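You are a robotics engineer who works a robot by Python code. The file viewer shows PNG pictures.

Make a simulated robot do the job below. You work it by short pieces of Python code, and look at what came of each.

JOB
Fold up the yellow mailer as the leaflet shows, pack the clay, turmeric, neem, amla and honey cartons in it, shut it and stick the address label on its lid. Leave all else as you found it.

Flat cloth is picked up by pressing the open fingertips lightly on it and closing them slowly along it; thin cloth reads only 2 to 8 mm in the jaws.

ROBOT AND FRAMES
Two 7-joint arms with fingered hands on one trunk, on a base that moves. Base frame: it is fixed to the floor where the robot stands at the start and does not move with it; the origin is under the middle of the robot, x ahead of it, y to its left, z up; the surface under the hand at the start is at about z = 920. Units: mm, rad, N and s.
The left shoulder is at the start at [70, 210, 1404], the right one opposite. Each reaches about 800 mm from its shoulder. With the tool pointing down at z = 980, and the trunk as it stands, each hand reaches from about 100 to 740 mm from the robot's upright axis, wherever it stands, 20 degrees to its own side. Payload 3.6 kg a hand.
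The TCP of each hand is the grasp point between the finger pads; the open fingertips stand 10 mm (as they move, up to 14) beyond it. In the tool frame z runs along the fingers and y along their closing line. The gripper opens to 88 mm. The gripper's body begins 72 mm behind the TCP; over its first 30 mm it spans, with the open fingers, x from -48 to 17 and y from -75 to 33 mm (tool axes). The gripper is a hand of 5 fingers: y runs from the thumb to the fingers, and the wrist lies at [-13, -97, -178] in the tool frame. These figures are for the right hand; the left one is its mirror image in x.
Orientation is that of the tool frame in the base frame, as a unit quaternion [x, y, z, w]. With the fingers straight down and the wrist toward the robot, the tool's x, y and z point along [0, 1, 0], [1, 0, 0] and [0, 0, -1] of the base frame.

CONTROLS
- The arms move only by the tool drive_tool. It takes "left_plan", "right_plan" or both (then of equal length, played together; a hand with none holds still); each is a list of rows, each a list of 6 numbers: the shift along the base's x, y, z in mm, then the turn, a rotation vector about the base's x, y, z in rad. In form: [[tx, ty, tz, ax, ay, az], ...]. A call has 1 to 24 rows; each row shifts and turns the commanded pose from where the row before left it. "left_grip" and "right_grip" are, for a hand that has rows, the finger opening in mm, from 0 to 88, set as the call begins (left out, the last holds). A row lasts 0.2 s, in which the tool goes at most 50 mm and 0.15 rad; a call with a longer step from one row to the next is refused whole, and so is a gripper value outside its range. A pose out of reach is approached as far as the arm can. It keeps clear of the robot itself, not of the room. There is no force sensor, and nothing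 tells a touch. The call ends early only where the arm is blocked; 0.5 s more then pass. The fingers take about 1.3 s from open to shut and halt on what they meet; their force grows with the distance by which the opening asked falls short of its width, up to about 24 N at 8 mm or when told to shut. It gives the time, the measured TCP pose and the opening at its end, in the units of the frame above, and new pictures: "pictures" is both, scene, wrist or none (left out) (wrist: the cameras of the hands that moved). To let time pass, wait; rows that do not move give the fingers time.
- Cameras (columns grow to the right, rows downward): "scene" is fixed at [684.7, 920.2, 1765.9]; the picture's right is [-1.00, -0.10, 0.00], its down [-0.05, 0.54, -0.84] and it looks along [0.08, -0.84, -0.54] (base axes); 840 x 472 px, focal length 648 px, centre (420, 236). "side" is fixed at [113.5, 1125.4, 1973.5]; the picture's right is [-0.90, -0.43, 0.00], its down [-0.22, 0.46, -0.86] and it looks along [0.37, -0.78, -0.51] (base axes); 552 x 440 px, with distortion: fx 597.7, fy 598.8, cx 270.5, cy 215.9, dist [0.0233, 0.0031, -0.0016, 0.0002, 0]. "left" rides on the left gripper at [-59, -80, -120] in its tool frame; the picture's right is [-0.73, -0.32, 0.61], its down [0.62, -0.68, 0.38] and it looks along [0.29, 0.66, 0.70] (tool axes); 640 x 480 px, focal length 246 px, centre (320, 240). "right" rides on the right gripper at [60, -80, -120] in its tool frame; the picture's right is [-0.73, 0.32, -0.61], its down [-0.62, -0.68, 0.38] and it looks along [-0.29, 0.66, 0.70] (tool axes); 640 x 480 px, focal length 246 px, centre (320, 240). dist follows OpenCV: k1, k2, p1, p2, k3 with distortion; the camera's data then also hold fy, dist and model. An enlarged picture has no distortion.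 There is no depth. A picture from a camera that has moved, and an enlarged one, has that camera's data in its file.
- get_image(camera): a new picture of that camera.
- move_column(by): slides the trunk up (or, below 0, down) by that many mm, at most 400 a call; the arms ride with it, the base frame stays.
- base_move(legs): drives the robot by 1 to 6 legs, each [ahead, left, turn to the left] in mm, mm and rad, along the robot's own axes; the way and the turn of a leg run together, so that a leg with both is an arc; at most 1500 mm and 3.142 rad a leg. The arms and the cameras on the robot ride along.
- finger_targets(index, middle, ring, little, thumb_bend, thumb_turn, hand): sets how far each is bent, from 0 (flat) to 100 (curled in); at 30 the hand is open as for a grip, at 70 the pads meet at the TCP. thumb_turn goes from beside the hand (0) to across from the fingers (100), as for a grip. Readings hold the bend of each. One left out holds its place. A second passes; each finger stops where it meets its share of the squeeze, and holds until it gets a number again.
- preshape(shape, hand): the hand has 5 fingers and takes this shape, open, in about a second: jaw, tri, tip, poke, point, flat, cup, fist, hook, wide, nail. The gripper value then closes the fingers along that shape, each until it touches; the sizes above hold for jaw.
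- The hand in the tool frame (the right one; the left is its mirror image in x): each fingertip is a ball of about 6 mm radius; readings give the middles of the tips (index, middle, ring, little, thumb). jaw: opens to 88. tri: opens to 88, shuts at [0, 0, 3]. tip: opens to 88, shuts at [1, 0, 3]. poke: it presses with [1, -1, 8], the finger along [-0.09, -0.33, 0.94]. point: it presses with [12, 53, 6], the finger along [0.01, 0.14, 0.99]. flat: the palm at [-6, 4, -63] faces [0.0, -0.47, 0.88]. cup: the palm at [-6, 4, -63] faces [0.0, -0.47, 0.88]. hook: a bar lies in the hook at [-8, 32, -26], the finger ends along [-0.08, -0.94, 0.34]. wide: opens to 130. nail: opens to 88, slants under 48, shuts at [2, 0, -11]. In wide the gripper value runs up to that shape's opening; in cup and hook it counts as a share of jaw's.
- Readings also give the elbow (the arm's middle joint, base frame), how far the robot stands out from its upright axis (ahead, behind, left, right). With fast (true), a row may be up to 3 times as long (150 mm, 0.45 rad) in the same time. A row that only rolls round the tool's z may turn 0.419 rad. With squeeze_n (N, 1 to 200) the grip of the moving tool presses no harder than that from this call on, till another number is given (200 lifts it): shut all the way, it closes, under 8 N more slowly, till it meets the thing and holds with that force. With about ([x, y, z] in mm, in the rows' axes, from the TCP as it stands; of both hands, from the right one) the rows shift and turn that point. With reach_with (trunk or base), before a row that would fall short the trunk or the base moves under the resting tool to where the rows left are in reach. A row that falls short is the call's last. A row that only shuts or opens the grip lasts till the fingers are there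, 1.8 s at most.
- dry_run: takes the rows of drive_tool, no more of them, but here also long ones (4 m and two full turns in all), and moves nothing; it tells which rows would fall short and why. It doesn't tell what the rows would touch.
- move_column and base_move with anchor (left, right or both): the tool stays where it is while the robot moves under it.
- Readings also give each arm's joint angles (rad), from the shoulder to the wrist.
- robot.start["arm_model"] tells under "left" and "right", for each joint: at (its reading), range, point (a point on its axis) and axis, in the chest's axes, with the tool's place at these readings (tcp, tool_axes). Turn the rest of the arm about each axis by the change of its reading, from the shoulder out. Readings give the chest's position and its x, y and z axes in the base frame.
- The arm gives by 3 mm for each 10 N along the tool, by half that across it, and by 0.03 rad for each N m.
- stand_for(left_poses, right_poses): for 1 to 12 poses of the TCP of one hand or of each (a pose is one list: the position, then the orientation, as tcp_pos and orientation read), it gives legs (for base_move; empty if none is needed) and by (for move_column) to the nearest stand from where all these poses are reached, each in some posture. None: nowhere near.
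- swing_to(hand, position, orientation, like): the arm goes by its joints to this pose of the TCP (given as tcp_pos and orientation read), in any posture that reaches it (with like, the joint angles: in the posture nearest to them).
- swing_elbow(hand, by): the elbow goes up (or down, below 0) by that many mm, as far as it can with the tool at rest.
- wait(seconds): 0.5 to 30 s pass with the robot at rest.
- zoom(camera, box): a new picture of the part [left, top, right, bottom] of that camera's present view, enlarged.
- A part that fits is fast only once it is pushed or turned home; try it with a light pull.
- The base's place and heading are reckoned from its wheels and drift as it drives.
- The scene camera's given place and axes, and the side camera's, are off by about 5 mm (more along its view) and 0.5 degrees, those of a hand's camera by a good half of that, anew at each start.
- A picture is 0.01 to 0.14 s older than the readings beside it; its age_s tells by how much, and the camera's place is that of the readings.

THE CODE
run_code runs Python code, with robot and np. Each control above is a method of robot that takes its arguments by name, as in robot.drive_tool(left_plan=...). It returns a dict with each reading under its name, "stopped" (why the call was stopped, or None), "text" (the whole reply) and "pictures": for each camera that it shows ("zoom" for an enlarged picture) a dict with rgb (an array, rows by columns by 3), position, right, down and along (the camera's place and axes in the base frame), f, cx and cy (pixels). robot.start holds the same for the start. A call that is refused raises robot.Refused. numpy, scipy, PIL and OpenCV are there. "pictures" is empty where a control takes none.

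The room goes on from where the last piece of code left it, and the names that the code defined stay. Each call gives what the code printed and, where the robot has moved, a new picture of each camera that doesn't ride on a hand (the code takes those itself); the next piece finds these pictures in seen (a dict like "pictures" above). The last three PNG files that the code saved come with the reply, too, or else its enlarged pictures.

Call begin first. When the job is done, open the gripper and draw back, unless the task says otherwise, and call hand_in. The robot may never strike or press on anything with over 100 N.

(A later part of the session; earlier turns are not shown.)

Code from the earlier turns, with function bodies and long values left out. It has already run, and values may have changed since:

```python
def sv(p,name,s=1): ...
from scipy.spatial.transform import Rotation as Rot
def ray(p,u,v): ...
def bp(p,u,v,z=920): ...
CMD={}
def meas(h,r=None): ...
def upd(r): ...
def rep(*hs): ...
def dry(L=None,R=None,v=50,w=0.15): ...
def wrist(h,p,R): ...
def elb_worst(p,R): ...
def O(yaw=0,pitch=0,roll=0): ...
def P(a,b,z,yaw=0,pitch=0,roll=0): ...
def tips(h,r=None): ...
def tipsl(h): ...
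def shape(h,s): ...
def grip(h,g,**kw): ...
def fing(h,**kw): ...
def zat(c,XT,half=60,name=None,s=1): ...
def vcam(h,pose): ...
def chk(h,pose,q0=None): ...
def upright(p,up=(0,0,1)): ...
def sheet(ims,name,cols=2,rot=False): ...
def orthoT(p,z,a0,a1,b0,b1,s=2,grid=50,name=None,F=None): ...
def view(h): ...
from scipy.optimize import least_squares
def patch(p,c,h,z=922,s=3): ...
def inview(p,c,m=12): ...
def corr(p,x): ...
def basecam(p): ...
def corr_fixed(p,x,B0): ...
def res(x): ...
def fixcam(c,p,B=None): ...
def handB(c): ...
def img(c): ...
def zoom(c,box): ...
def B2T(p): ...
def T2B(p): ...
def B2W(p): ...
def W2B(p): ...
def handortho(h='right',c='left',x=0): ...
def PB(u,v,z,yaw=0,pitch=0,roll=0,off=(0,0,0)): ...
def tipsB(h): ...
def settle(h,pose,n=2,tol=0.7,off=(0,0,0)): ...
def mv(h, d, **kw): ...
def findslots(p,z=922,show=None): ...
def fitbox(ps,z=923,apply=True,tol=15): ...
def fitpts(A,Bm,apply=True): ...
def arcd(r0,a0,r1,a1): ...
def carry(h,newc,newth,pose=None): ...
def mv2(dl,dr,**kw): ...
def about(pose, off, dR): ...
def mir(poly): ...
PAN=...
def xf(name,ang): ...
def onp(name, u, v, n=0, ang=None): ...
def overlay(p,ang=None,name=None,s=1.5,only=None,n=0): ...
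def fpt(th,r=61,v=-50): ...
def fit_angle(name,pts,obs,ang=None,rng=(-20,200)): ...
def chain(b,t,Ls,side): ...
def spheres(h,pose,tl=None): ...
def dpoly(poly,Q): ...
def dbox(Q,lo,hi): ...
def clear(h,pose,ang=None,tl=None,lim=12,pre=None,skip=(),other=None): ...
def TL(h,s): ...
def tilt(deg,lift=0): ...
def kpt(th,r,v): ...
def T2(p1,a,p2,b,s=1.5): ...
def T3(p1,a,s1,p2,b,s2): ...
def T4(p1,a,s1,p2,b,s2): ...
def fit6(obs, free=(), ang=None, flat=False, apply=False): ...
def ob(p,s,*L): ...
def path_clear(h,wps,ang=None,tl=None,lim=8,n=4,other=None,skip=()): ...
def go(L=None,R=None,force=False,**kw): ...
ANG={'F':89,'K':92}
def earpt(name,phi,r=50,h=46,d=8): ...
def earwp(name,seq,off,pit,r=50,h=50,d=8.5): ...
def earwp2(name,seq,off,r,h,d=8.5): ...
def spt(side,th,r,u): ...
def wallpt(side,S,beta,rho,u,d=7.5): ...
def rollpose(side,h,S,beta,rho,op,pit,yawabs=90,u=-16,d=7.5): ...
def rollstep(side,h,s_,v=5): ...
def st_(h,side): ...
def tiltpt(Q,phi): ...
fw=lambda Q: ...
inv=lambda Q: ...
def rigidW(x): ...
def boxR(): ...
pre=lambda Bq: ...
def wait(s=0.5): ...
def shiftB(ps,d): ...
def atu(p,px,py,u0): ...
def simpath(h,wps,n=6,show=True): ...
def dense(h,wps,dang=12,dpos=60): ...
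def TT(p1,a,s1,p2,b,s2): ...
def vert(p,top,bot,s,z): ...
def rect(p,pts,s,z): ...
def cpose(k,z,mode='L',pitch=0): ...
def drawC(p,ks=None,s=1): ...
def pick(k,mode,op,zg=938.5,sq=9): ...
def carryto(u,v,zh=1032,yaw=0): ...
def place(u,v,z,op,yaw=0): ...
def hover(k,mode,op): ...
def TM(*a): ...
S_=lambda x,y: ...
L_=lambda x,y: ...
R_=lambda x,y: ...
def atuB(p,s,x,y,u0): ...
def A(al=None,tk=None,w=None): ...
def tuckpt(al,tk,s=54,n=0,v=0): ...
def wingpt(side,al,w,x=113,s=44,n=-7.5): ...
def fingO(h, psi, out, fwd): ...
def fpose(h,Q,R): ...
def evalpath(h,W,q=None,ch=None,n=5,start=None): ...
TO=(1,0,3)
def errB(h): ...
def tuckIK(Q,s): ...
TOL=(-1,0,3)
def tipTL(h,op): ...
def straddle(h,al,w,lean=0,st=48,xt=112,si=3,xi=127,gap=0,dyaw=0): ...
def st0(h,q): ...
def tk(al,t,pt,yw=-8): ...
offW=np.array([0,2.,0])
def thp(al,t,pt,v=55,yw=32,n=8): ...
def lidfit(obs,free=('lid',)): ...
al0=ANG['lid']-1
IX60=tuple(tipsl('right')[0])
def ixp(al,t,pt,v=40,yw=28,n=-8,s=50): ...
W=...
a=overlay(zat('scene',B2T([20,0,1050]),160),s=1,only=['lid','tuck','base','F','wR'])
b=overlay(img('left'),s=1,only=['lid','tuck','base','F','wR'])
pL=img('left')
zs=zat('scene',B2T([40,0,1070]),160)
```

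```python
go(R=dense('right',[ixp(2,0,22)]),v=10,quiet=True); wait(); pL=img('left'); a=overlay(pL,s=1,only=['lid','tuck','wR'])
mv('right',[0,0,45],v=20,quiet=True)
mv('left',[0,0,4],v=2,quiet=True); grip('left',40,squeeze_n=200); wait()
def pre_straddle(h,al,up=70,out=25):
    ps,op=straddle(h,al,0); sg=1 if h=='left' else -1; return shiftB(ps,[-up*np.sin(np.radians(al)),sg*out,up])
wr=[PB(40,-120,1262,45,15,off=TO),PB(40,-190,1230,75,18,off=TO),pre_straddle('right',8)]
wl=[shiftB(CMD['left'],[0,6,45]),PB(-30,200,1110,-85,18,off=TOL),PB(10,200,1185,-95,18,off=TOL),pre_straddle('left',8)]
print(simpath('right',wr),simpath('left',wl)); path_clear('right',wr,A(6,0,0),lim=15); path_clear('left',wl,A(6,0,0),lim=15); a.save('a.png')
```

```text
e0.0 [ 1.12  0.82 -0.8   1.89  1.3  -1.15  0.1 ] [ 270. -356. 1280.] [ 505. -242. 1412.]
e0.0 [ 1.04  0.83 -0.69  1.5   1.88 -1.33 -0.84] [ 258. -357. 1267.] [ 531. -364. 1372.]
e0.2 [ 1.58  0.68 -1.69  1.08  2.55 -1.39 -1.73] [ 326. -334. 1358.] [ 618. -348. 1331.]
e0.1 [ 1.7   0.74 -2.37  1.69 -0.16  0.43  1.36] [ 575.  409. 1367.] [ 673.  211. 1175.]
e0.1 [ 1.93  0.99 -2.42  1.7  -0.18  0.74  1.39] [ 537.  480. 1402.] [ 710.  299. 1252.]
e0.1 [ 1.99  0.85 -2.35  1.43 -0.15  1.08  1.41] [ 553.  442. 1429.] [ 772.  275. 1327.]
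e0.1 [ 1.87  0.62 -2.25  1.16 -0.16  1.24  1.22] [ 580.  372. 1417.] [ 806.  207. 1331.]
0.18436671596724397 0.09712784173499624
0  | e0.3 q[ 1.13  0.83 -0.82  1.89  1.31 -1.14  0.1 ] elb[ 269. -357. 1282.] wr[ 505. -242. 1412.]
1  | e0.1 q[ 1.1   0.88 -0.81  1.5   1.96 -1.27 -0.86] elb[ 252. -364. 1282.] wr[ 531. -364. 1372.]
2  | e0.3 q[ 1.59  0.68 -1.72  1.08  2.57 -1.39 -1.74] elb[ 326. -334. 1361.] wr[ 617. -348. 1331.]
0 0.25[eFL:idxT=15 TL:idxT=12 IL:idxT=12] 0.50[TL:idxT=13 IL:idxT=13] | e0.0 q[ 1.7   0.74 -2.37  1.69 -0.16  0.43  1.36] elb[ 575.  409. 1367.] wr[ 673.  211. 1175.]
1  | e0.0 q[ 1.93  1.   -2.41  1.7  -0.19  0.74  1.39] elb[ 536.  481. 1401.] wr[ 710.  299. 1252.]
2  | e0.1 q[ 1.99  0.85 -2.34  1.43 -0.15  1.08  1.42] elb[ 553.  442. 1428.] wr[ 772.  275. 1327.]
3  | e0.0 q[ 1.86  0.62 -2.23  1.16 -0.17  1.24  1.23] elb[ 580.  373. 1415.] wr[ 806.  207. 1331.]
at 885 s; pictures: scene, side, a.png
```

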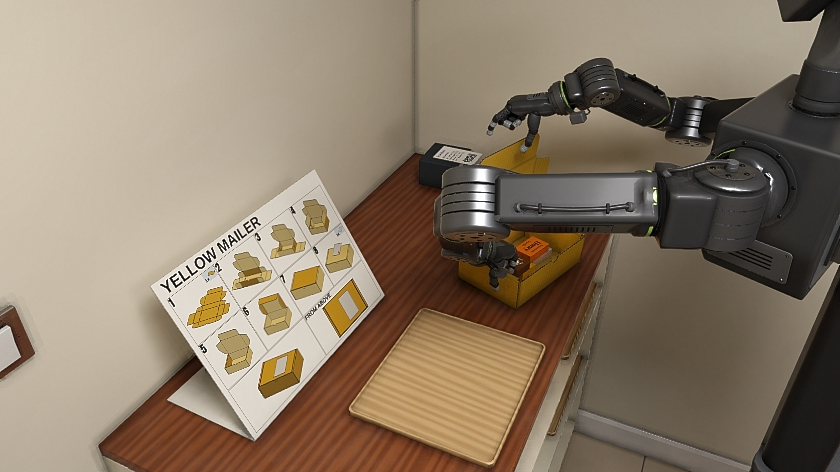

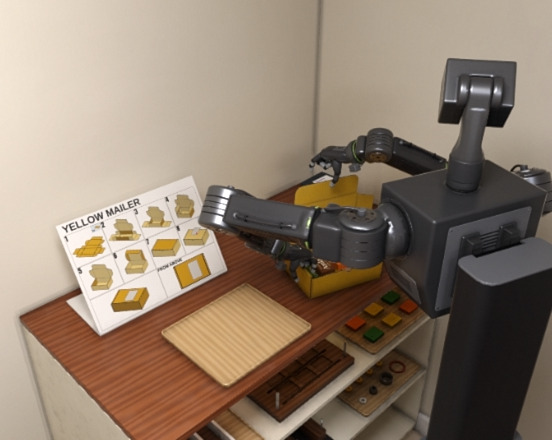

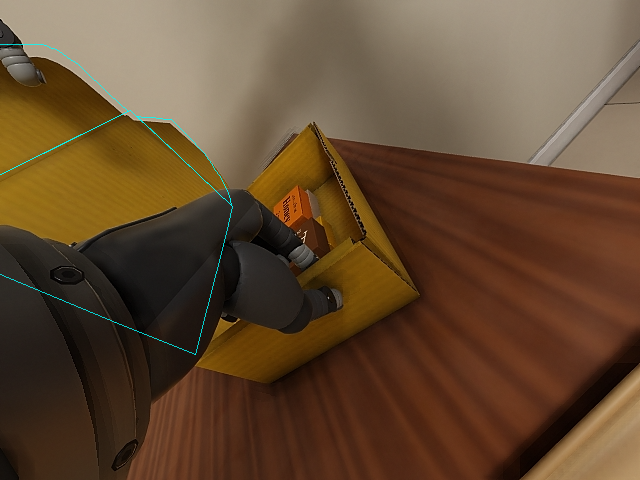

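```python
ANG.update(A(8,0,0))
go(L=dense('left',wl),lg=62); go(R=dense('right',wr),v=25,w=0.09)
pR=img('right'); pL=img('left'); zs=zat('scene',B2T([20,0,1040]),150)
sv(zs,'a.png',1.5); overlay(pL,s=1.5,name='b.png',only=['lid','base','F','wR','wL']); overlay(pR,s=1.5,name='c.png',only=['lid','base','F','wR','wL'])
```

```text
L t889 T [ 727.    92.2 1185.9] err [ 0.9 -1.   2.2] rot [-0.3 -0.1 -0.4] g 64.7 elbT [ 579.  384. 1397.] q [ 1.78  0.68 -2.04  1.17 -0.34  1.26  1.32]
R t895 T [ 622.  -209.5 1183.6] err [-1.4 -1.  -0.1] rot [ 0.3 -0.3 -0. ] g 62.8 elbT [ 319. -339. 1348.] q [ 1.54  0.7  -1.6   1.12  2.48 -1.4  -1.68]
at 895 s; pictures: scene, side, a.png, b.png, c.png
```

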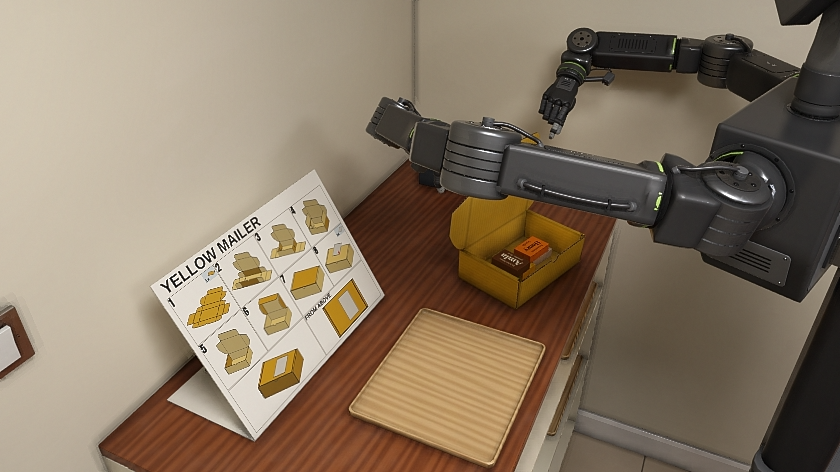

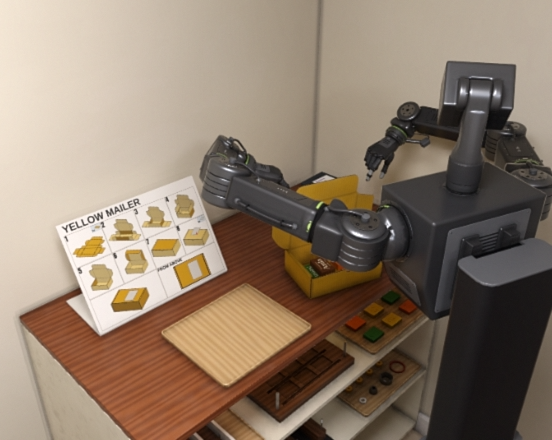

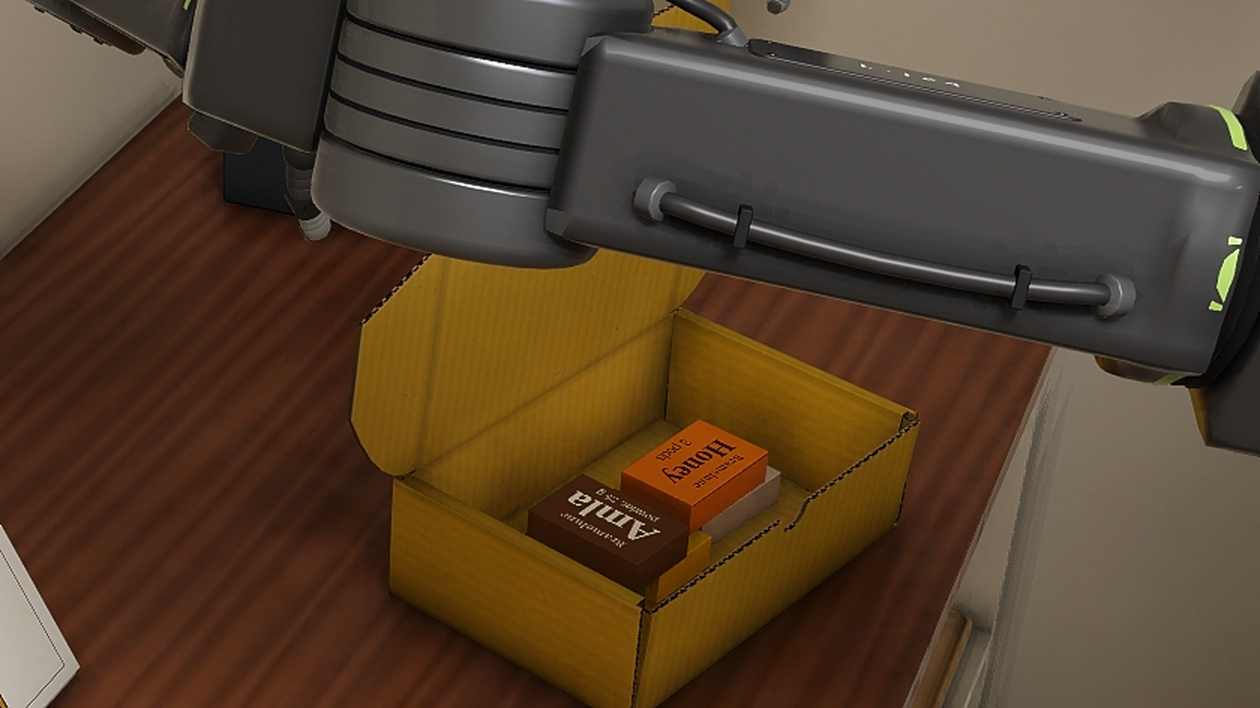

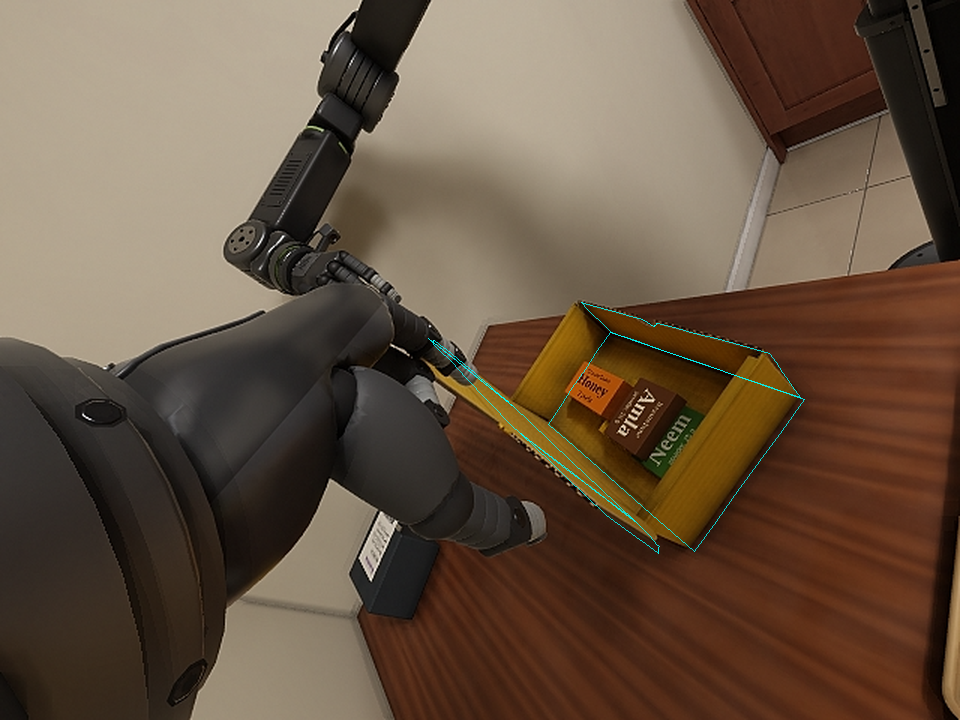

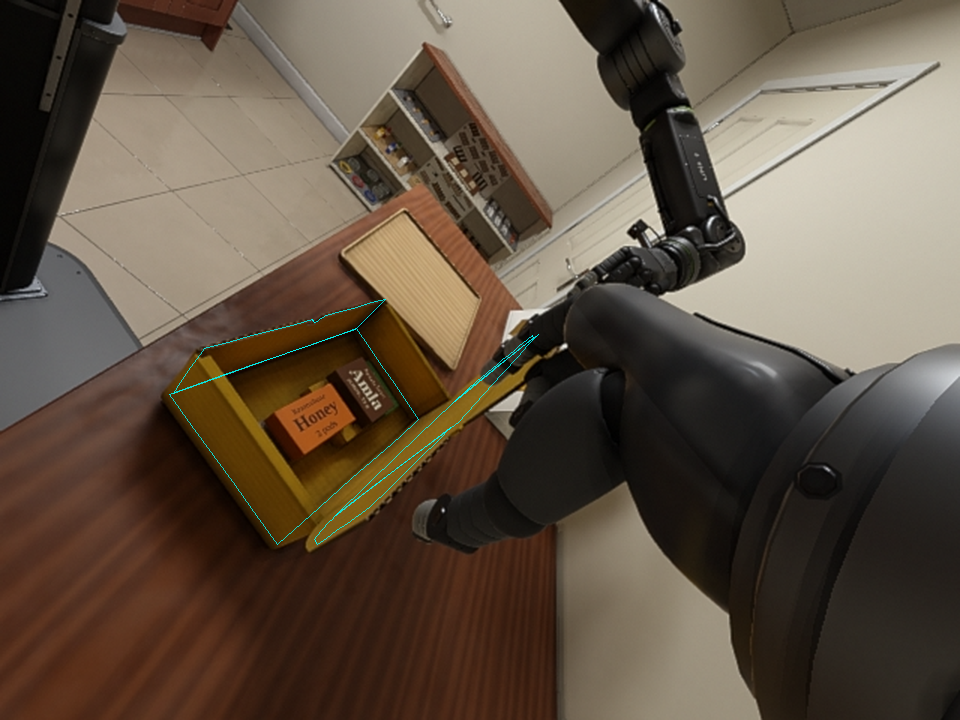

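```python
zL=zat('left',B2T(onp('wL',280,140,0)),75); zR=zat('right',B2T(onp('wR',280,-140,0)),75)
sheet([overlay(zL,s=1,only=['lid','wL','wR']),overlay(zR,s=1,only=['lid','wL','wR']),zL,zR],'a.png')
```

```text
at 895 s; pictures: a.png
```

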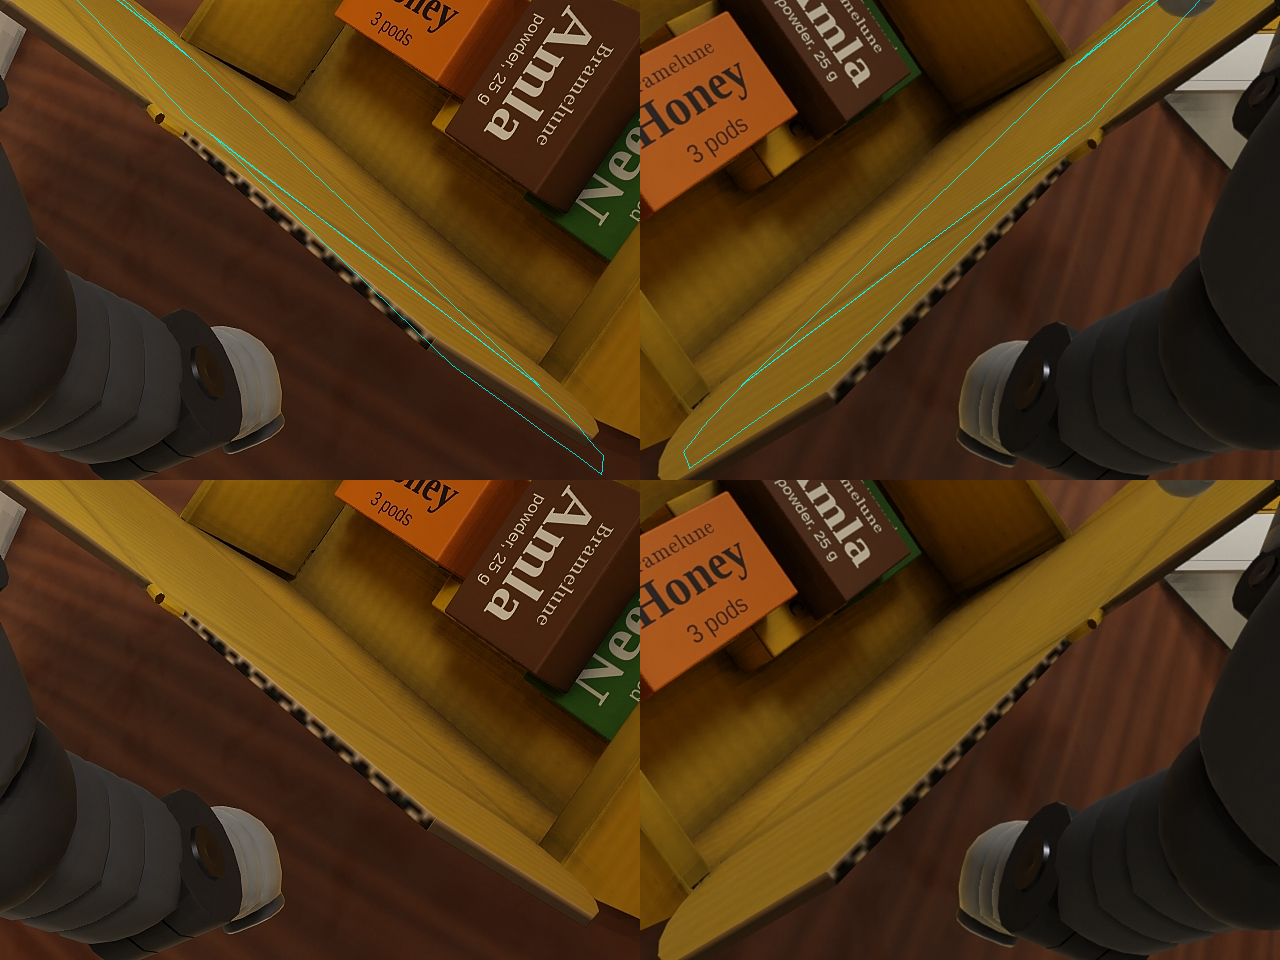

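```python
o=ob(zL,1,('lid',298,108,0,160,118),('wL',270,169,0,428,344),('wL',215,169,0,594,436))+ob(zR,1,('lid',298,-108,0,452,143),('wR',270,-169,0,193,397))+ob(zs,1.5,('SL',78,189.5,-1.5,392,478),('base',78,120,-1.5,390,592),('F',-147,-115.5,0,918,420),('F',-147,115.5,0,650,612),('wL',270,169,0,362,324))+ob(pR,1.5,('base',-78,-120,-1.5,163,398))+ob(pL,1.5,('base',-78,120,-1.5,802,398),('base',78,120,-1.5,692,549))
x=fit6(o,free=('lid','wL','wR'),flat=True,apply=True)
for p_,pts,zz in ((zL,[(160,118),(428,344)],0),(zR,[(452,143),(193,397)],0)):
    sg=1 if p_ is zL else -1
    for (px,py),m in zip(pts,(onp('lid',298,sg*108),onp('wL' if sg>0 else 'wR',270,sg*169))): print(W2B(bp(p_,px,py,m[2])).round(1),m.round(1))
print(tipsl('left'),tipsl('right'))
```

```text
shift [ 0.2 -5.1  0. ] rpy [-0.   0.  -0.2] {'lid': 7.5, 'wL': 4.8, 'wR': -0.4} res [1.4 1.7 1.6 0.7 0.  0.7 2.  0.5 0.7 0.2 2.6 0.6 1.5]
{'c': array([624.08, -45.77]), 'th': np.float64(-18.9537430311888)}
[  61.4  105.6 1141.5] [  61.3  108.  1141.5]
[  61.1  168.  1113.1] [  59.4  168.8 1113.1]
[  60.8 -107.3 1141.5] [  61.3 -108.  1141.5]
[  64.9 -168.9 1113.8] [  64.9 -169.  1113.8]
[[  0.3  35.1   3.4]
 [  6.7  -4.1 -39.2]
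 [ 20.2  -5.5 -46.2]
 [ 29.5  -7.6 -51.7]
 [  0.5 -38.    2.1]] [[ -0.2  35.4   3.4]
 [ -7.2  -3.  -40.6]
 [-20.8  -5.5 -46.4]
 [-31.2  -7.1 -51.8]
 [ -0.1 -36.5   2.8]]
at 895 s; pictures: none, as the robot has not moved
```

```python
AL=6.5
def straddle(h,al,w,lean=0,st=46,xt=109,si=3,xi=127):
    side='L' if h=='left' else 'R'; sg=1 if h=='left' else -1; a=A(al,None,w)
    T=onp('w'+side,148+xt,sg*(108+st+5*np.clip(w/100,0,1)),-8,a)
    I=onp('lid',148+xi,sg*(108+si*(1 if w<=0 else max(0,1-w/30))-7.5*np.tan(np.radians(max(w,0)/2))),7.5+4*np.clip((w-30)/50,0,1),a)
    ex=onp('lid',149,0,0,a)-onp('lid',148,0,0,a); y=(I-T); d=np.linalg.norm(y); y/=d
    z=-ex-(-ex@y)*y; z/=np.linalg.norm(z); z=Rot.from_rotvec(y*np.radians(lean)*sg).apply(z)
    R=boxR()*Rot.from_matrix(np.c_[np.cross(y,z),y,z]); return (B2W((T+I)/2)-R.apply([0,0,3]),R),d-11
WS=(0,10,20,30,40,50,60,70,80,90,100,108)
for w in WS:
    ps,op=straddle('left',AL,w,lean=3); print(w,round(op,1),clear('left',ps,A(AL,0,w),tl=tipTL('left',op),lim=4),clear('left',ps,A(AL,0,w),tl=tipTL('left',op),lim=60,other=(straddle('right',AL,w,lean=3)[0],),skip=list(PAN)))
E={}
for h,sg in (('left',1),('right',-1)):
    s0=straddle(h,AL,0,lean=3)[0]; E[h]=[shiftB(s0,[-8,sg*18,45]),shiftB(s0,[-3,sg*18,0]),s0]
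    path_clear(h,E[h],lim=4); print(evalpath(h,E[h]+[straddle(h,AL,w,lean=3)[0] for w in WS[1:]],n=2))
```

```text
0 38.1 lid:idxT=1 tuck:mid1=4 wL:thumbT=-0 
10 38.8 lid:idxT=0 tuck:mid1=4 wL:thumbT=-0 
20 39.5 lid:idxT=0 tuck:mid1=4 wL:thumbT=-0 
30 40.3 lid:idxT=0 tuck:idx1=3 wL:thumbT=-0 
40 39.9 lid:idxT=1 tuck:idx1=3 wL:thumbT=-0 
50 39.1 lid:idx2=1 tuck:idx1=3 wL:thumbT=-0 
60 38.2 lid:idx2=1 tuck:idx1=2 wL:thumbT=-0 
70 37.0 lid:idx2=0 tuck:idx1=2 wL:thumbT=-0 
80 35.6 lid:idx2=1 tuck:idx1=2 wL:thumbT=-0 
90 34.7 lid:idx2=0 tuck:idx1=1 wL:thumbT=-0 
100 33.7 lid:idx2=-1 tuck:idx1=1 wL:idxT=-0 
108 32.4 lid:idx2=-1 tuck:idx1=-0 wL:idxT=-1 other:cam=31
0  | e0.0 q[ 1.67  0.64 -2.    1.09 -0.28  1.26  1.24] elb[ 587.  373. 1368.] wr[ 813.  203. 1293.]
1  | e0.0 q[ 1.57  0.6  -2.    1.   -0.28  1.26  1.16] elb[ 589.  359. 1343.] wr[ 818.  201. 1248.]
2 0.75[lid:idxT=4] 1.00[lid:idxT=3] | e0.0 q[ 1.57  0.56 -1.99  0.99 -0.27  1.24  1.17] elb[ 591.  347. 1342.] wr[ 815.  183. 1248.]
e10 margin0.08 |q6|min0.04 elb333 wr109 q[ 1.8  0.5 -2.3  2.1  0.2 -1.3  2.1]
0  | e0.1 q[ 1.52  0.66 -1.69  1.01  2.63 -1.39 -1.83] elb[ 332. -331. 1337.] wr[ 620. -358. 1293.]
1  | e0.1 q[ 1.43  0.6  -1.69  0.91  2.62 -1.39 -1.92] elb[ 342. -320. 1314.] wr[ 625. -360. 1248.]
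2 0.50[wR:thumbT=3] 0.75[wR:thumbT=3] 1.00[lid:idxT=3 wR:thumb2=3] | e0.0 q[ 1.38  0.57 -1.58  0.91  2.53 -1.39 -1.86] elb[ 348. -313. 1304.] wr[ 634. -344. 1248.]
e146 margin0.02 |q6|min0.01 elb-378 wr-360 q[ 0.1 -0.  -0.3  2.1  2.8  1.1 -2.9]
at 895 s; pictures: none, as the robot has not moved
```

```python
WL=E['left']+[straddle('left',AL,w,lean=3)[0] for w in WS[1:]]; WR=E['right']+[straddle('right',AL,w,lean=3)[0] for w in WS[1:]]
r=dry(L=WL,R=WR); print(r.keys())
simpath('right',WR,n=3); simpath('left',WL,n=3)
```

```text
right hand would fall short: row 12, 13, 14 (row 12: joint 3, 5 at its end (1 is at the shoulder); short by 4.0 mm and 0.105 rad; another posture of the arm reaches the last pose; with reach_with the robot looks for a place from which the rows are in reach)
left fingertips at the last pose, as now bent (base frame): [[681.0, -224.0, 1127.0], [642.0, -183.0, 1145.0], [647.0, -169.0, 1149.0], [649.0, -160.0, 1154.0], [633.0, -181.0, 1090.0]]
right fingertips at the last pose, as now bent (base frame): [[558.0, -373.0, 1124.0], [511.0, -344.0, 1142.0], [497.0, -351.0, 1147.0], [489.0, -357.0, 1151.0], [508.0, -336.0, 1087.0]]
dict_keys(['stopped', 'text', 'right hand would fall short', 'left fingertips at the last pose, as now bent (base frame)', 'right fingertips at the last pose, as now bent (base frame)', 'pictures'])
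e0.1 [ 1.52  0.66 -1.69  1.01  2.63 -1.39 -1.83] [ 332. -331. 1337.] [ 620. -358. 1293.]
e0.1 [ 1.43  0.6  -1.7   0.91  2.63 -1.39 -1.92] [ 343. -319. 1315.] [ 625. -360. 1248.]
e0.1 [ 1.44  0.57 -1.7   0.91  2.62 -1.37 -1.9 ] [ 350. -313. 1314.] [ 634. -344. 1248.]
e0.1 [ 1.43  0.71 -1.7   1.15  2.63 -1.11 -1.77] [ 317. -340. 1317.] [ 601. -340. 1246.]
e0.1 [ 1.44  0.82 -1.72  1.35  2.61 -0.86 -1.64] [ 289. -357. 1320.] [ 570. -330. 1243.]
e0.1 [ 1.46  0.9  -1.77  1.52  2.57 -0.63 -1.51] [ 268. -368. 1326.] [ 543. -316. 1240.]
e0.1 [ 1.5   0.95 -1.85  1.66  2.52 -0.4  -1.36] [ 253. -375. 1333.] [ 519. -299. 1237.]
e0.1 [ 1.61  0.96 -2.02  1.78  2.46 -0.15 -1.19] [ 248. -378. 1351.] [ 498. -279. 1233.]
e0.1 [ 1.8   0.91 -2.29  1.9   2.52  0.14 -1.07] [ 259. -372. 1383.] [ 479. -256. 1229.]
e0.1 [ 1.89  0.83 -2.44  1.99  2.68  0.42 -1.07] [ 275. -362. 1404.] [ 464. -229. 1224.]
e0.3 [ 1.91  0.76 -2.49  2.07  2.84  0.67 -1.07] [ 293. -351. 1412.] [ 453. -199. 1220.]
e21.5 [ 1.85  0.72 -2.49  2.11  2.84  0.92 -0.99] [ 306. -346. 1400.] [ 440. -179. 1201.]
e141.7 [-0.    0.42 -0.33  2.19  2.84  1.06 -2.6 ] [ 129. -206. 1071.] [ 401. -163. 1168.]
e141.7 [ 0.11 -0.04 -0.3   2.12  2.84  1.08 -2.95] [ 208.  -89. 1054.] [ 454. -102. 1211.]
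e0.3 [ 1.67  0.64 -2.    1.1  -0.28  1.26  1.24] [ 586.  373. 1368.] [ 813.  203. 1293.]
e0.3 [ 1.57  0.6  -2.    1.   -0.28  1.26  1.16] [ 589.  359. 1343.] [ 818.  201. 1248.]
e0.3 [ 1.57  0.56 -1.99  0.99 -0.27  1.24  1.17] [ 591.  347. 1342.] [ 815.  183. 1248.]
e0.3 [ 1.6   0.68 -2.01  1.22 -0.26  0.98  1.27] [ 584.  385. 1349.] [ 786.  201. 1246.]
e0.3 [ 1.63  0.78 -2.03  1.41 -0.26  0.73  1.37] [ 575.  413. 1355.] [ 756.  212. 1243.]
e0.3 [ 1.67  0.84 -2.08  1.57 -0.27  0.49  1.46] [ 568.  432. 1361.] [ 726.  217. 1240.]
e0.3 [ 1.7   0.89 -2.12  1.71 -0.26  0.27  1.53] [ 562.  444. 1365.] [ 697.  219. 1237.]
e0.3 [ 1.73  0.9  -2.17  1.83 -0.24  0.04  1.59] [ 558.  451. 1370.] [ 668.  216. 1233.]
e0.3 [ 1.74  0.91 -2.21  1.93 -0.19 -0.21  1.63] [ 558.  451. 1372.] [ 639.  209. 1229.]
e0.3 [ 1.72  0.89 -2.2   2.02 -0.14 -0.45  1.67] [ 560.  447. 1368.] [ 611.  197. 1224.]
e0.3 [ 1.68  0.85 -2.17  2.09 -0.1  -0.71  1.71] [ 566.  436. 1361.] [ 584.  180. 1220.]
e0.3 [ 1.63  0.78 -2.13  2.13 -0.05 -0.99  1.77] [ 574.  416. 1352.] [ 559.  157. 1217.]
e0.3 [ 1.58  0.69 -2.08  2.13  0.02 -1.24  1.83] [ 583.  389. 1342.] [ 538.  129. 1214.]
e0.3 [ 1.86  0.4  -2.42  2.11  0.19 -1.38  2.26] [ 588.  307. 1415.] [ 526.  105. 1212.]
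at 895 s; pictures: scene, side
```

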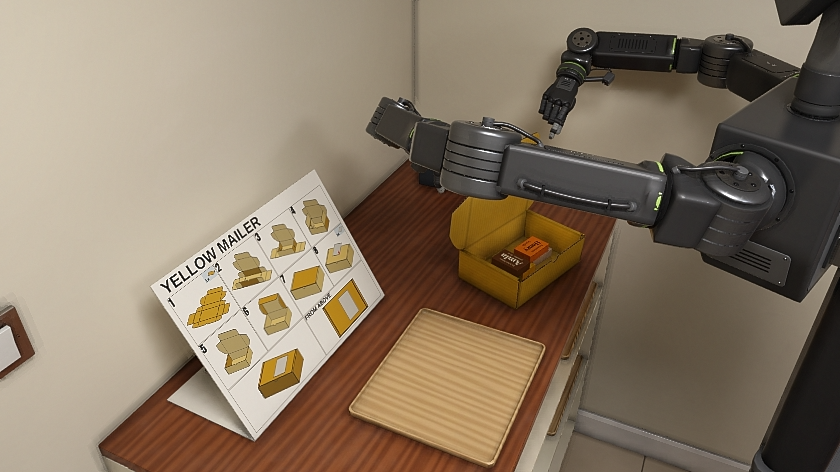

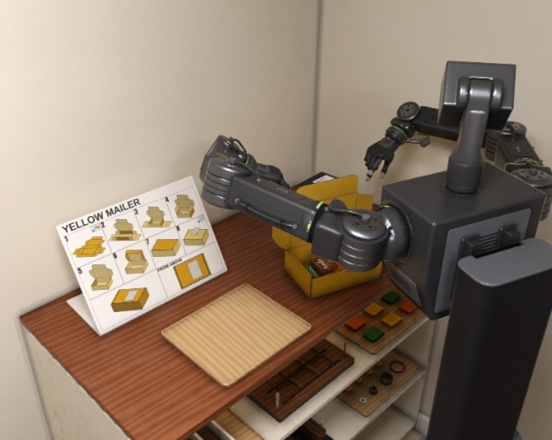

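```python
def settle2(PL_,PR_,n=2,tol=0.7):
    for i in range(n):
        eL=PL_[0]-meas('left')[0]; eR=PR_[0]-meas('right')[0]
        if max(np.linalg.norm(eL),np.linalg.norm(eR))<tol: break
        go(L=(CMD['left'][0]+eL,CMD['left'][1]),R=(CMD['right'][0]+eR,CMD['right'][1]),quiet=True,force=True)
    return CMD['left'][0]-PL_[0],CMD['right'][0]-PR_[0]
def ad(ps,o_): return (ps[0]+o_,ps[1])
go(L=E['left'][0],R=E['right'][0],v=15,quiet=True); oL,oR=settle2(E['left'][0],E['right'][0])
go(L=ad(E['left'][1],oL),R=ad(E['right'][1],oR),v=10,quiet=True); oL,oR=settle2(E['left'][1],E['right'][1]); print(oL.round(1),oR.round(1))
print(tipsB('left')[[0,4]].round(1),tipsB('right')[[0,4]].round(1))
a=zoom('left',[200,170,460,365]); b=zoom('right',[180,170,440,365])
go(L=ad(E['left'][2],oL),R=ad(E['right'][2],oR),v=5,quiet=True); oL,oR=settle2(E['left'][2],E['right'][2],n=1)
go(L=CMD['left'],R=CMD['right'],lg=38,rg=38,quiet=True,force=True) if False else upd(robot.drive_tool(left_plan=[[0]*6],right_plan=[[0]*6],left_grip=38,right_grip=38)); wait()
print(tipsB('left')[[0,4]].round(1),tipsB('right')[[0,4]].round(1))
sheet([a,b,zoom('left',[200,170,460,365]),zoom('right',[180,170,440,365])],'a.png')
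```

```text
[ 1.1  2.5 -2.6] [1.  0.8 0.7]
[[  49.7  120.4 1121.6]
 [  76.2  184.7 1098.8]] [[  49.1 -118.2 1121.2]
 [  74.9 -181.2 1098.1]]
[[  55.6  110.4 1118.3]
 [  74.   156.  1103.4]] [[  55.9 -108.9 1118.2]
 [  74.3 -154.1 1101.8]]
at 904 s; pictures: scene, side, a.png
```

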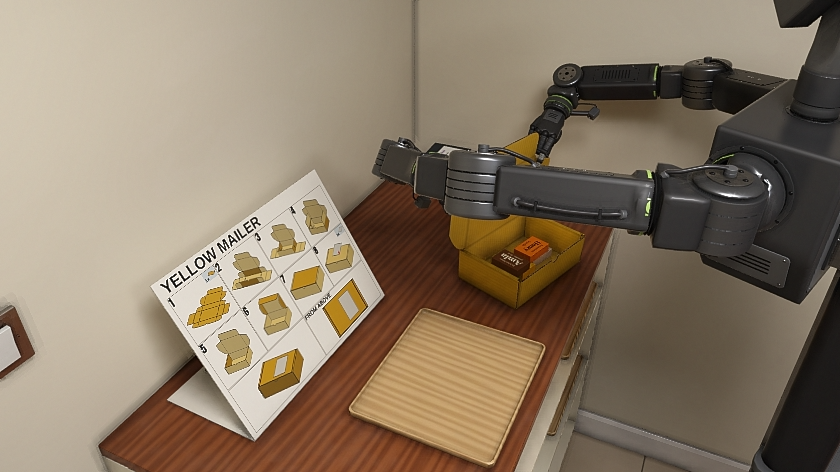

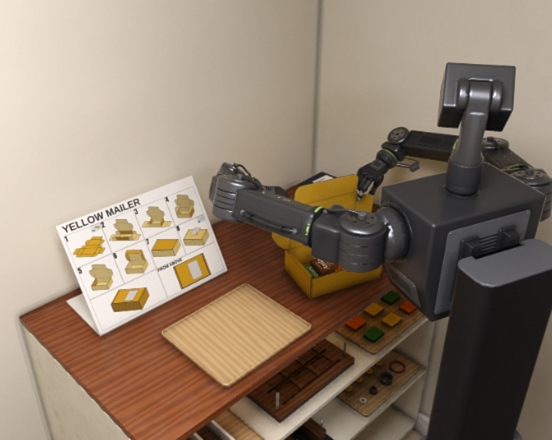

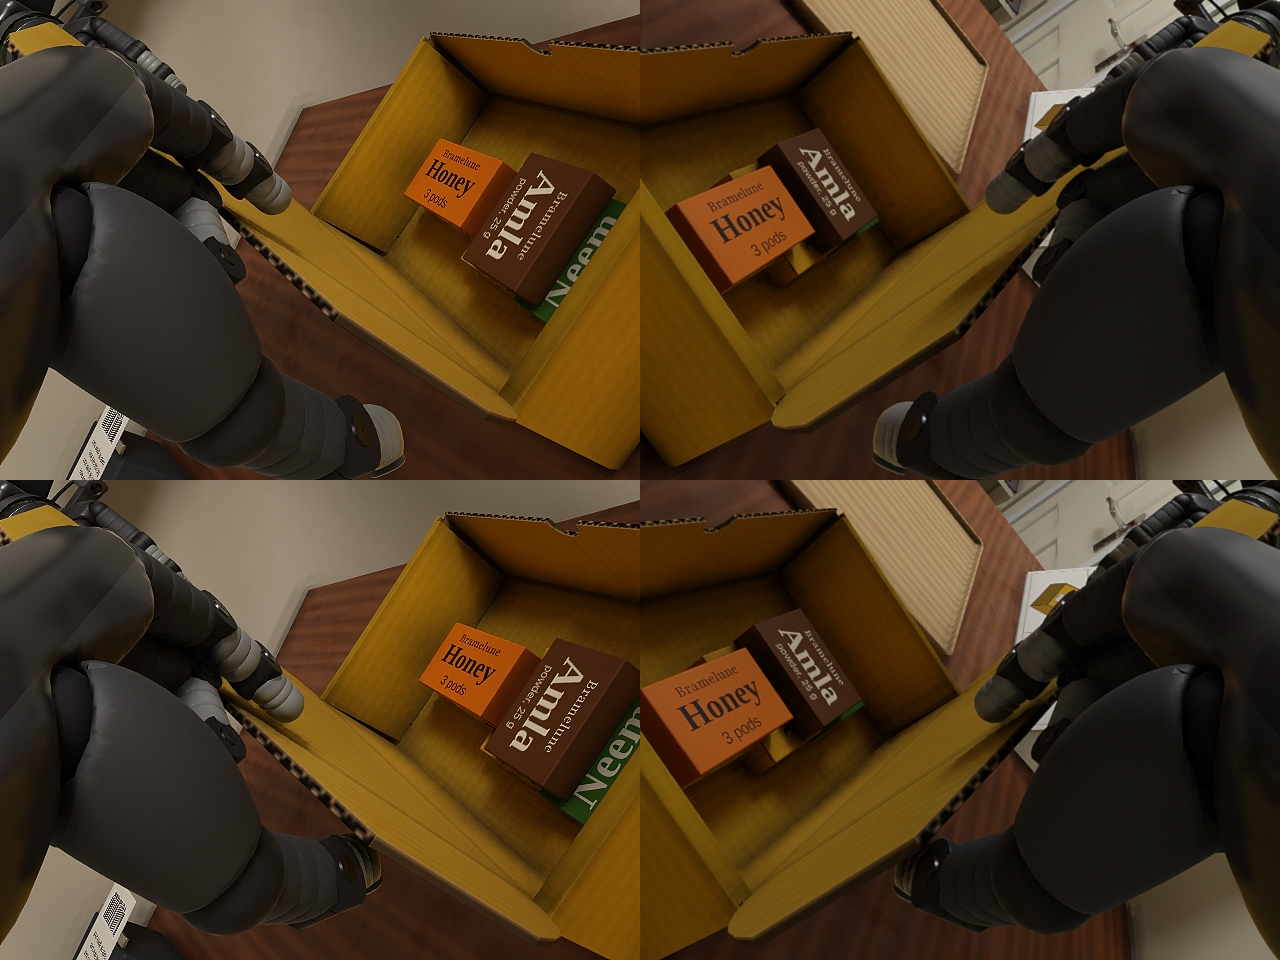

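```python
def wingto(ws,v=5,w=0.07,**kw):
    go(L=[ad(straddle('left',AL,x_,lean=3)[0],oL) for x_ in ws],R=[ad(straddle('right',AL,x_,lean=3)[0],oR) for x_ in ws],v=v,w=w,**kw); wait()
    for h in ('left','right'):
        t=tipsB(h); sg=1 if h=='left' else -1; Rl,tl_=xf('lid',A(AL)); q=(t[[0,4]]-tl_)@Rl
        w_=sg*q[1,1]-108; n_=q[1,2]-921.5; r_=np.hypot(w_,n_); ang=np.degrees(np.arctan2(n_,w_)+np.arcsin(8/r_)); ANG['w'+h[0].upper()]=ang
        print(h,'tool',tipsl(h)[[0,4]].tolist(),'idx w,n',round(sg*q[0,1]-108,1),round(q[0,2]-921.5,1),'thumb r %.1f -> wing %.1f'%(r_,ang),errB(h))
def look2(name='a.png'):
    sheet([overlay(img('left'),s=1,only=['lid','wL','wR','base']),overlay(img('right'),s=1,only=['lid','wL','wR','base']),zoom('left',[200,170,460,365]),zoom('right',[180,170,440,365])],name)
wingto((10,20,30)); look2()
```

```text
L t906 T [ 713.2   61.7 1110.3] err [-1.2 -2.4  2. ] rot [-0.1 -0.2 -0.4] g 38.7 elbT [ 564.  437. 1360.] q [ 1.66  0.86 -2.06  1.6  -0.29  0.49  1.46]
R t906 T [ 631.  -186.  1110.3] err [-0.9 -1.1 -0.6] rot [-0.3 -0.5 -0.1] g 37.1 elbT [ 256. -370. 1305.] q [ 1.34  0.91 -1.6   1.54  2.4  -0.65 -1.39]
left tool [[0.5, 23.4, 2.7], [0.4, -26.1, 1.6]] idx w,n 0.3 10.4 thumb r 50.1 -> wing 31.9 [-0.4 -2.7  2. ]
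right tool [[-0.5, 25.4, 3.9], [0.6, -24.7, 3.1]] idx w,n -2.2 7.1 thumb r 47.1 -> wing 31.4 [-0.6 -1.3 -0.5]
at 907 s; pictures: scene, side, a.png
```

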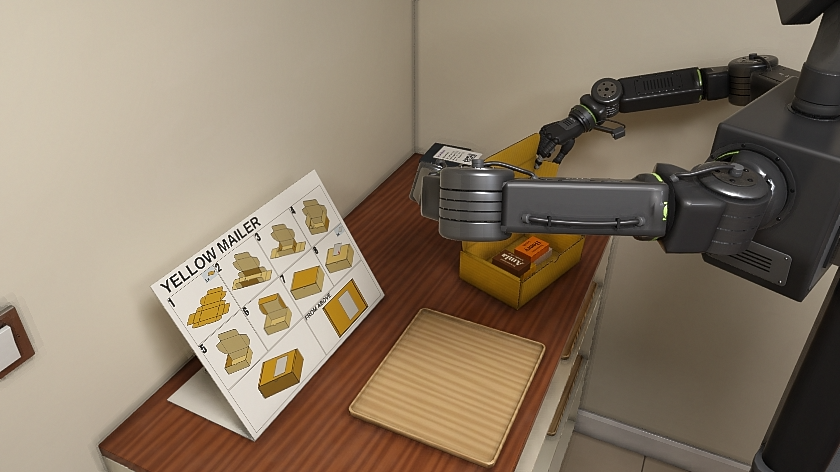

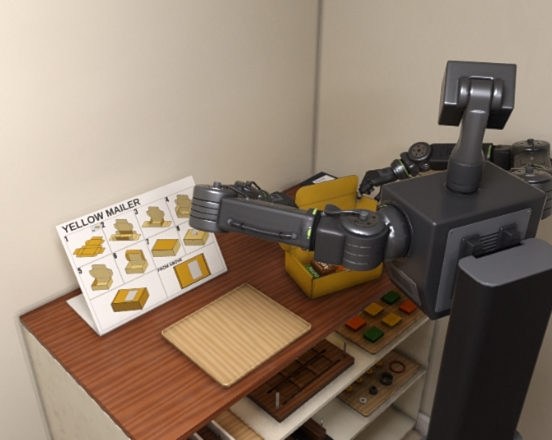

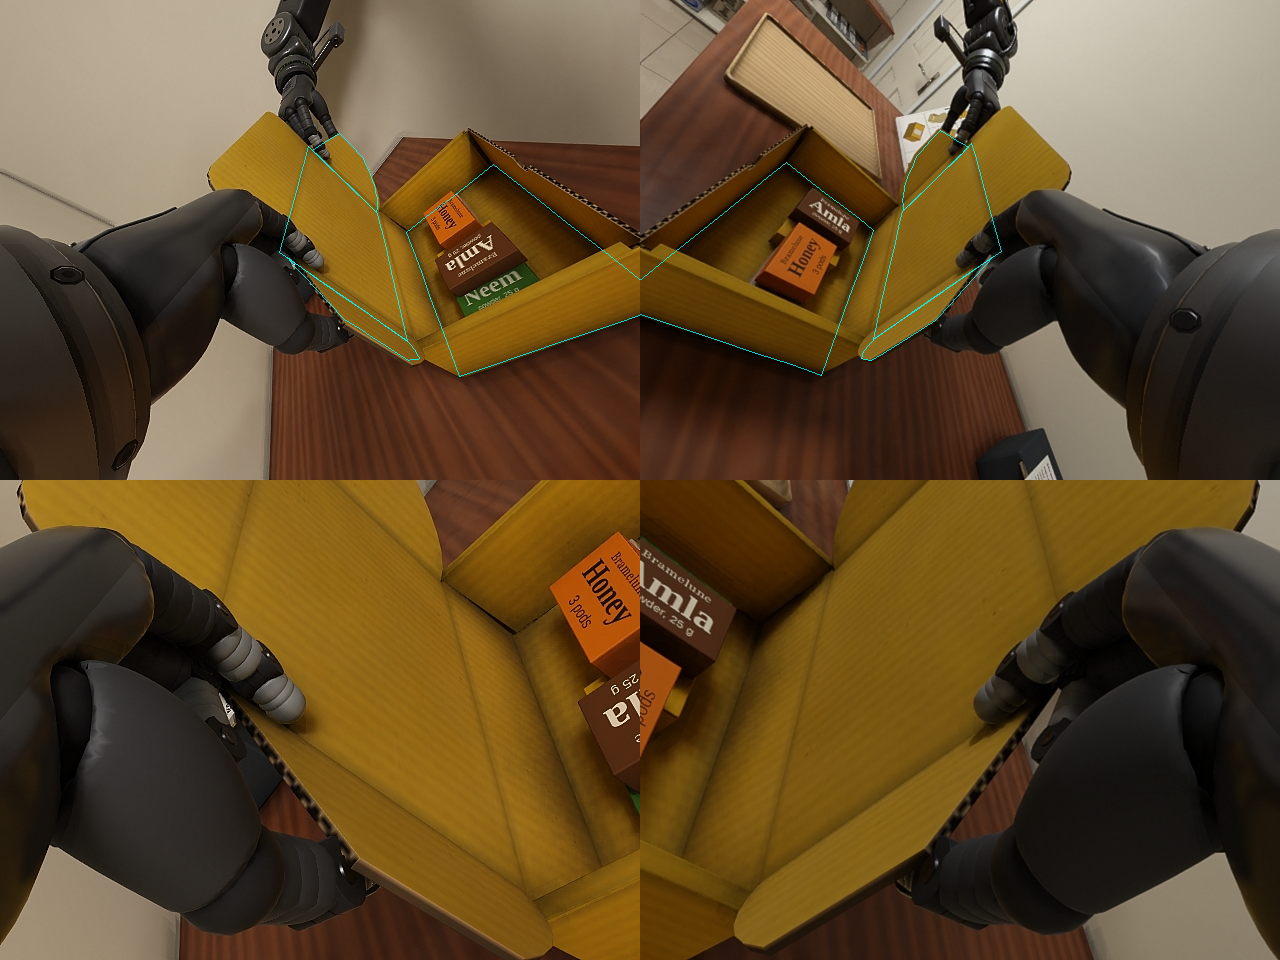

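```python
upd(robot.swing_elbow(hand='right',by=-110)); rep('right')
rest=(40,50,60,70,80,90,100,106)
r=dry(L=[straddle('left',AL,w,lean=3)[0] for w in rest],R=[straddle('right',AL,w,lean=3)[0] for w in rest]); e=simpath('right',[straddle('right',AL,w,lean=3)[0] for w in rest],n=3)
if e<2 and 'short' not in r['text']: wingto((40,50,60,70)); look2()
```

```text
R t908 T [ 629.8 -186.1 1109.9] err [-2.1 -1.2 -1. ] rot [-0.1 -0.2  0.2] g 34.9 elbT [ 248. -332. 1200.] q [ 0.77  0.73 -0.71  1.54  1.76 -1.05 -1.11]
every row is in reach
left fingertips at the last pose, as now bent (base frame): [[674.0, -217.0, 1122.0], [643.0, -182.0, 1145.0], [648.0, -168.0, 1149.0], [652.0, -160.0, 1155.0], [642.0, -188.0, 1097.0]]
right fingertips at the last pose, as now bent (base frame): [[551.0, -367.0, 1118.0], [510.0, -345.0, 1141.0], [497.0, -352.0, 1147.0], [488.0, -358.0, 1151.0], [515.0, -343.0, 1093.0]]
e0.0 [ 0.72  0.78 -0.71  1.65  1.65 -0.89 -0.92] [ 231. -336. 1196.] [ 519. -299. 1237.]
e0.0 [ 0.67  0.83 -0.73  1.78  1.46 -0.74 -0.65] [ 214. -341. 1196.] [ 498. -279. 1233.]
e0.0 [ 0.61  0.85 -0.73  1.89  1.15 -0.66 -0.29] [ 202. -341. 1190.] [ 479. -256. 1229.]
e0.0 [ 0.51  0.8  -0.66  1.99  0.79 -0.71  0.04] [ 194. -328. 1169.] [ 464. -229. 1224.]
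e0.0 [ 0.4   0.69 -0.58  2.06  0.48 -0.83  0.27] [ 191. -302. 1139.] [ 453. -199. 1220.]
e0.0 [ 0.33  0.56 -0.54  2.11  0.2  -0.97  0.42] [ 195. -267. 1110.] [ 448. -165. 1217.]
e0.0 [ 0.29  0.42 -0.53  2.13 -0.06 -1.11  0.53] [ 204. -229. 1088.] [ 449. -131. 1214.]
e0.2 [ 0.27  0.34 -0.54  2.12 -0.21 -1.17  0.59] [ 210. -206. 1079.] [ 452. -111. 1213.]
L t911 T [ 694.6   54.7 1108.9] err [-1.1 -2.9  2.4] rot [ 0.1 -0.3 -0.3] g 37.9 elbT [ 555.  453. 1365.] q [ 1.71  0.91 -2.19  2.04 -0.14 -0.45  1.64]
R t911 T [ 620.  -167.5 1109. ] err [-1.2  0.7 -0.1] rot [-0.4 -0.  -0. ] g 38.5 elbT [ 191. -327. 1161.] q [ 0.49  0.78 -0.64  2.01  0.77 -0.74  0.04]
left tool [[0.4, 24.3, 3.0], [0.1, -25.9, 2.2]] idx w,n -5.9 12.8 thumb r 54.0 -> wing 70.3 [-0.1 -3.3  2.3]
right tool [[0.2, 24.2, 4.1], [0.7, -24.5, 2.1]] idx w,n -7.5 11.2 thumb r 51.0 -> wing 72.3 [-1.3  0.1  0.1]
at 912 s; pictures: scene, side, a.png
```

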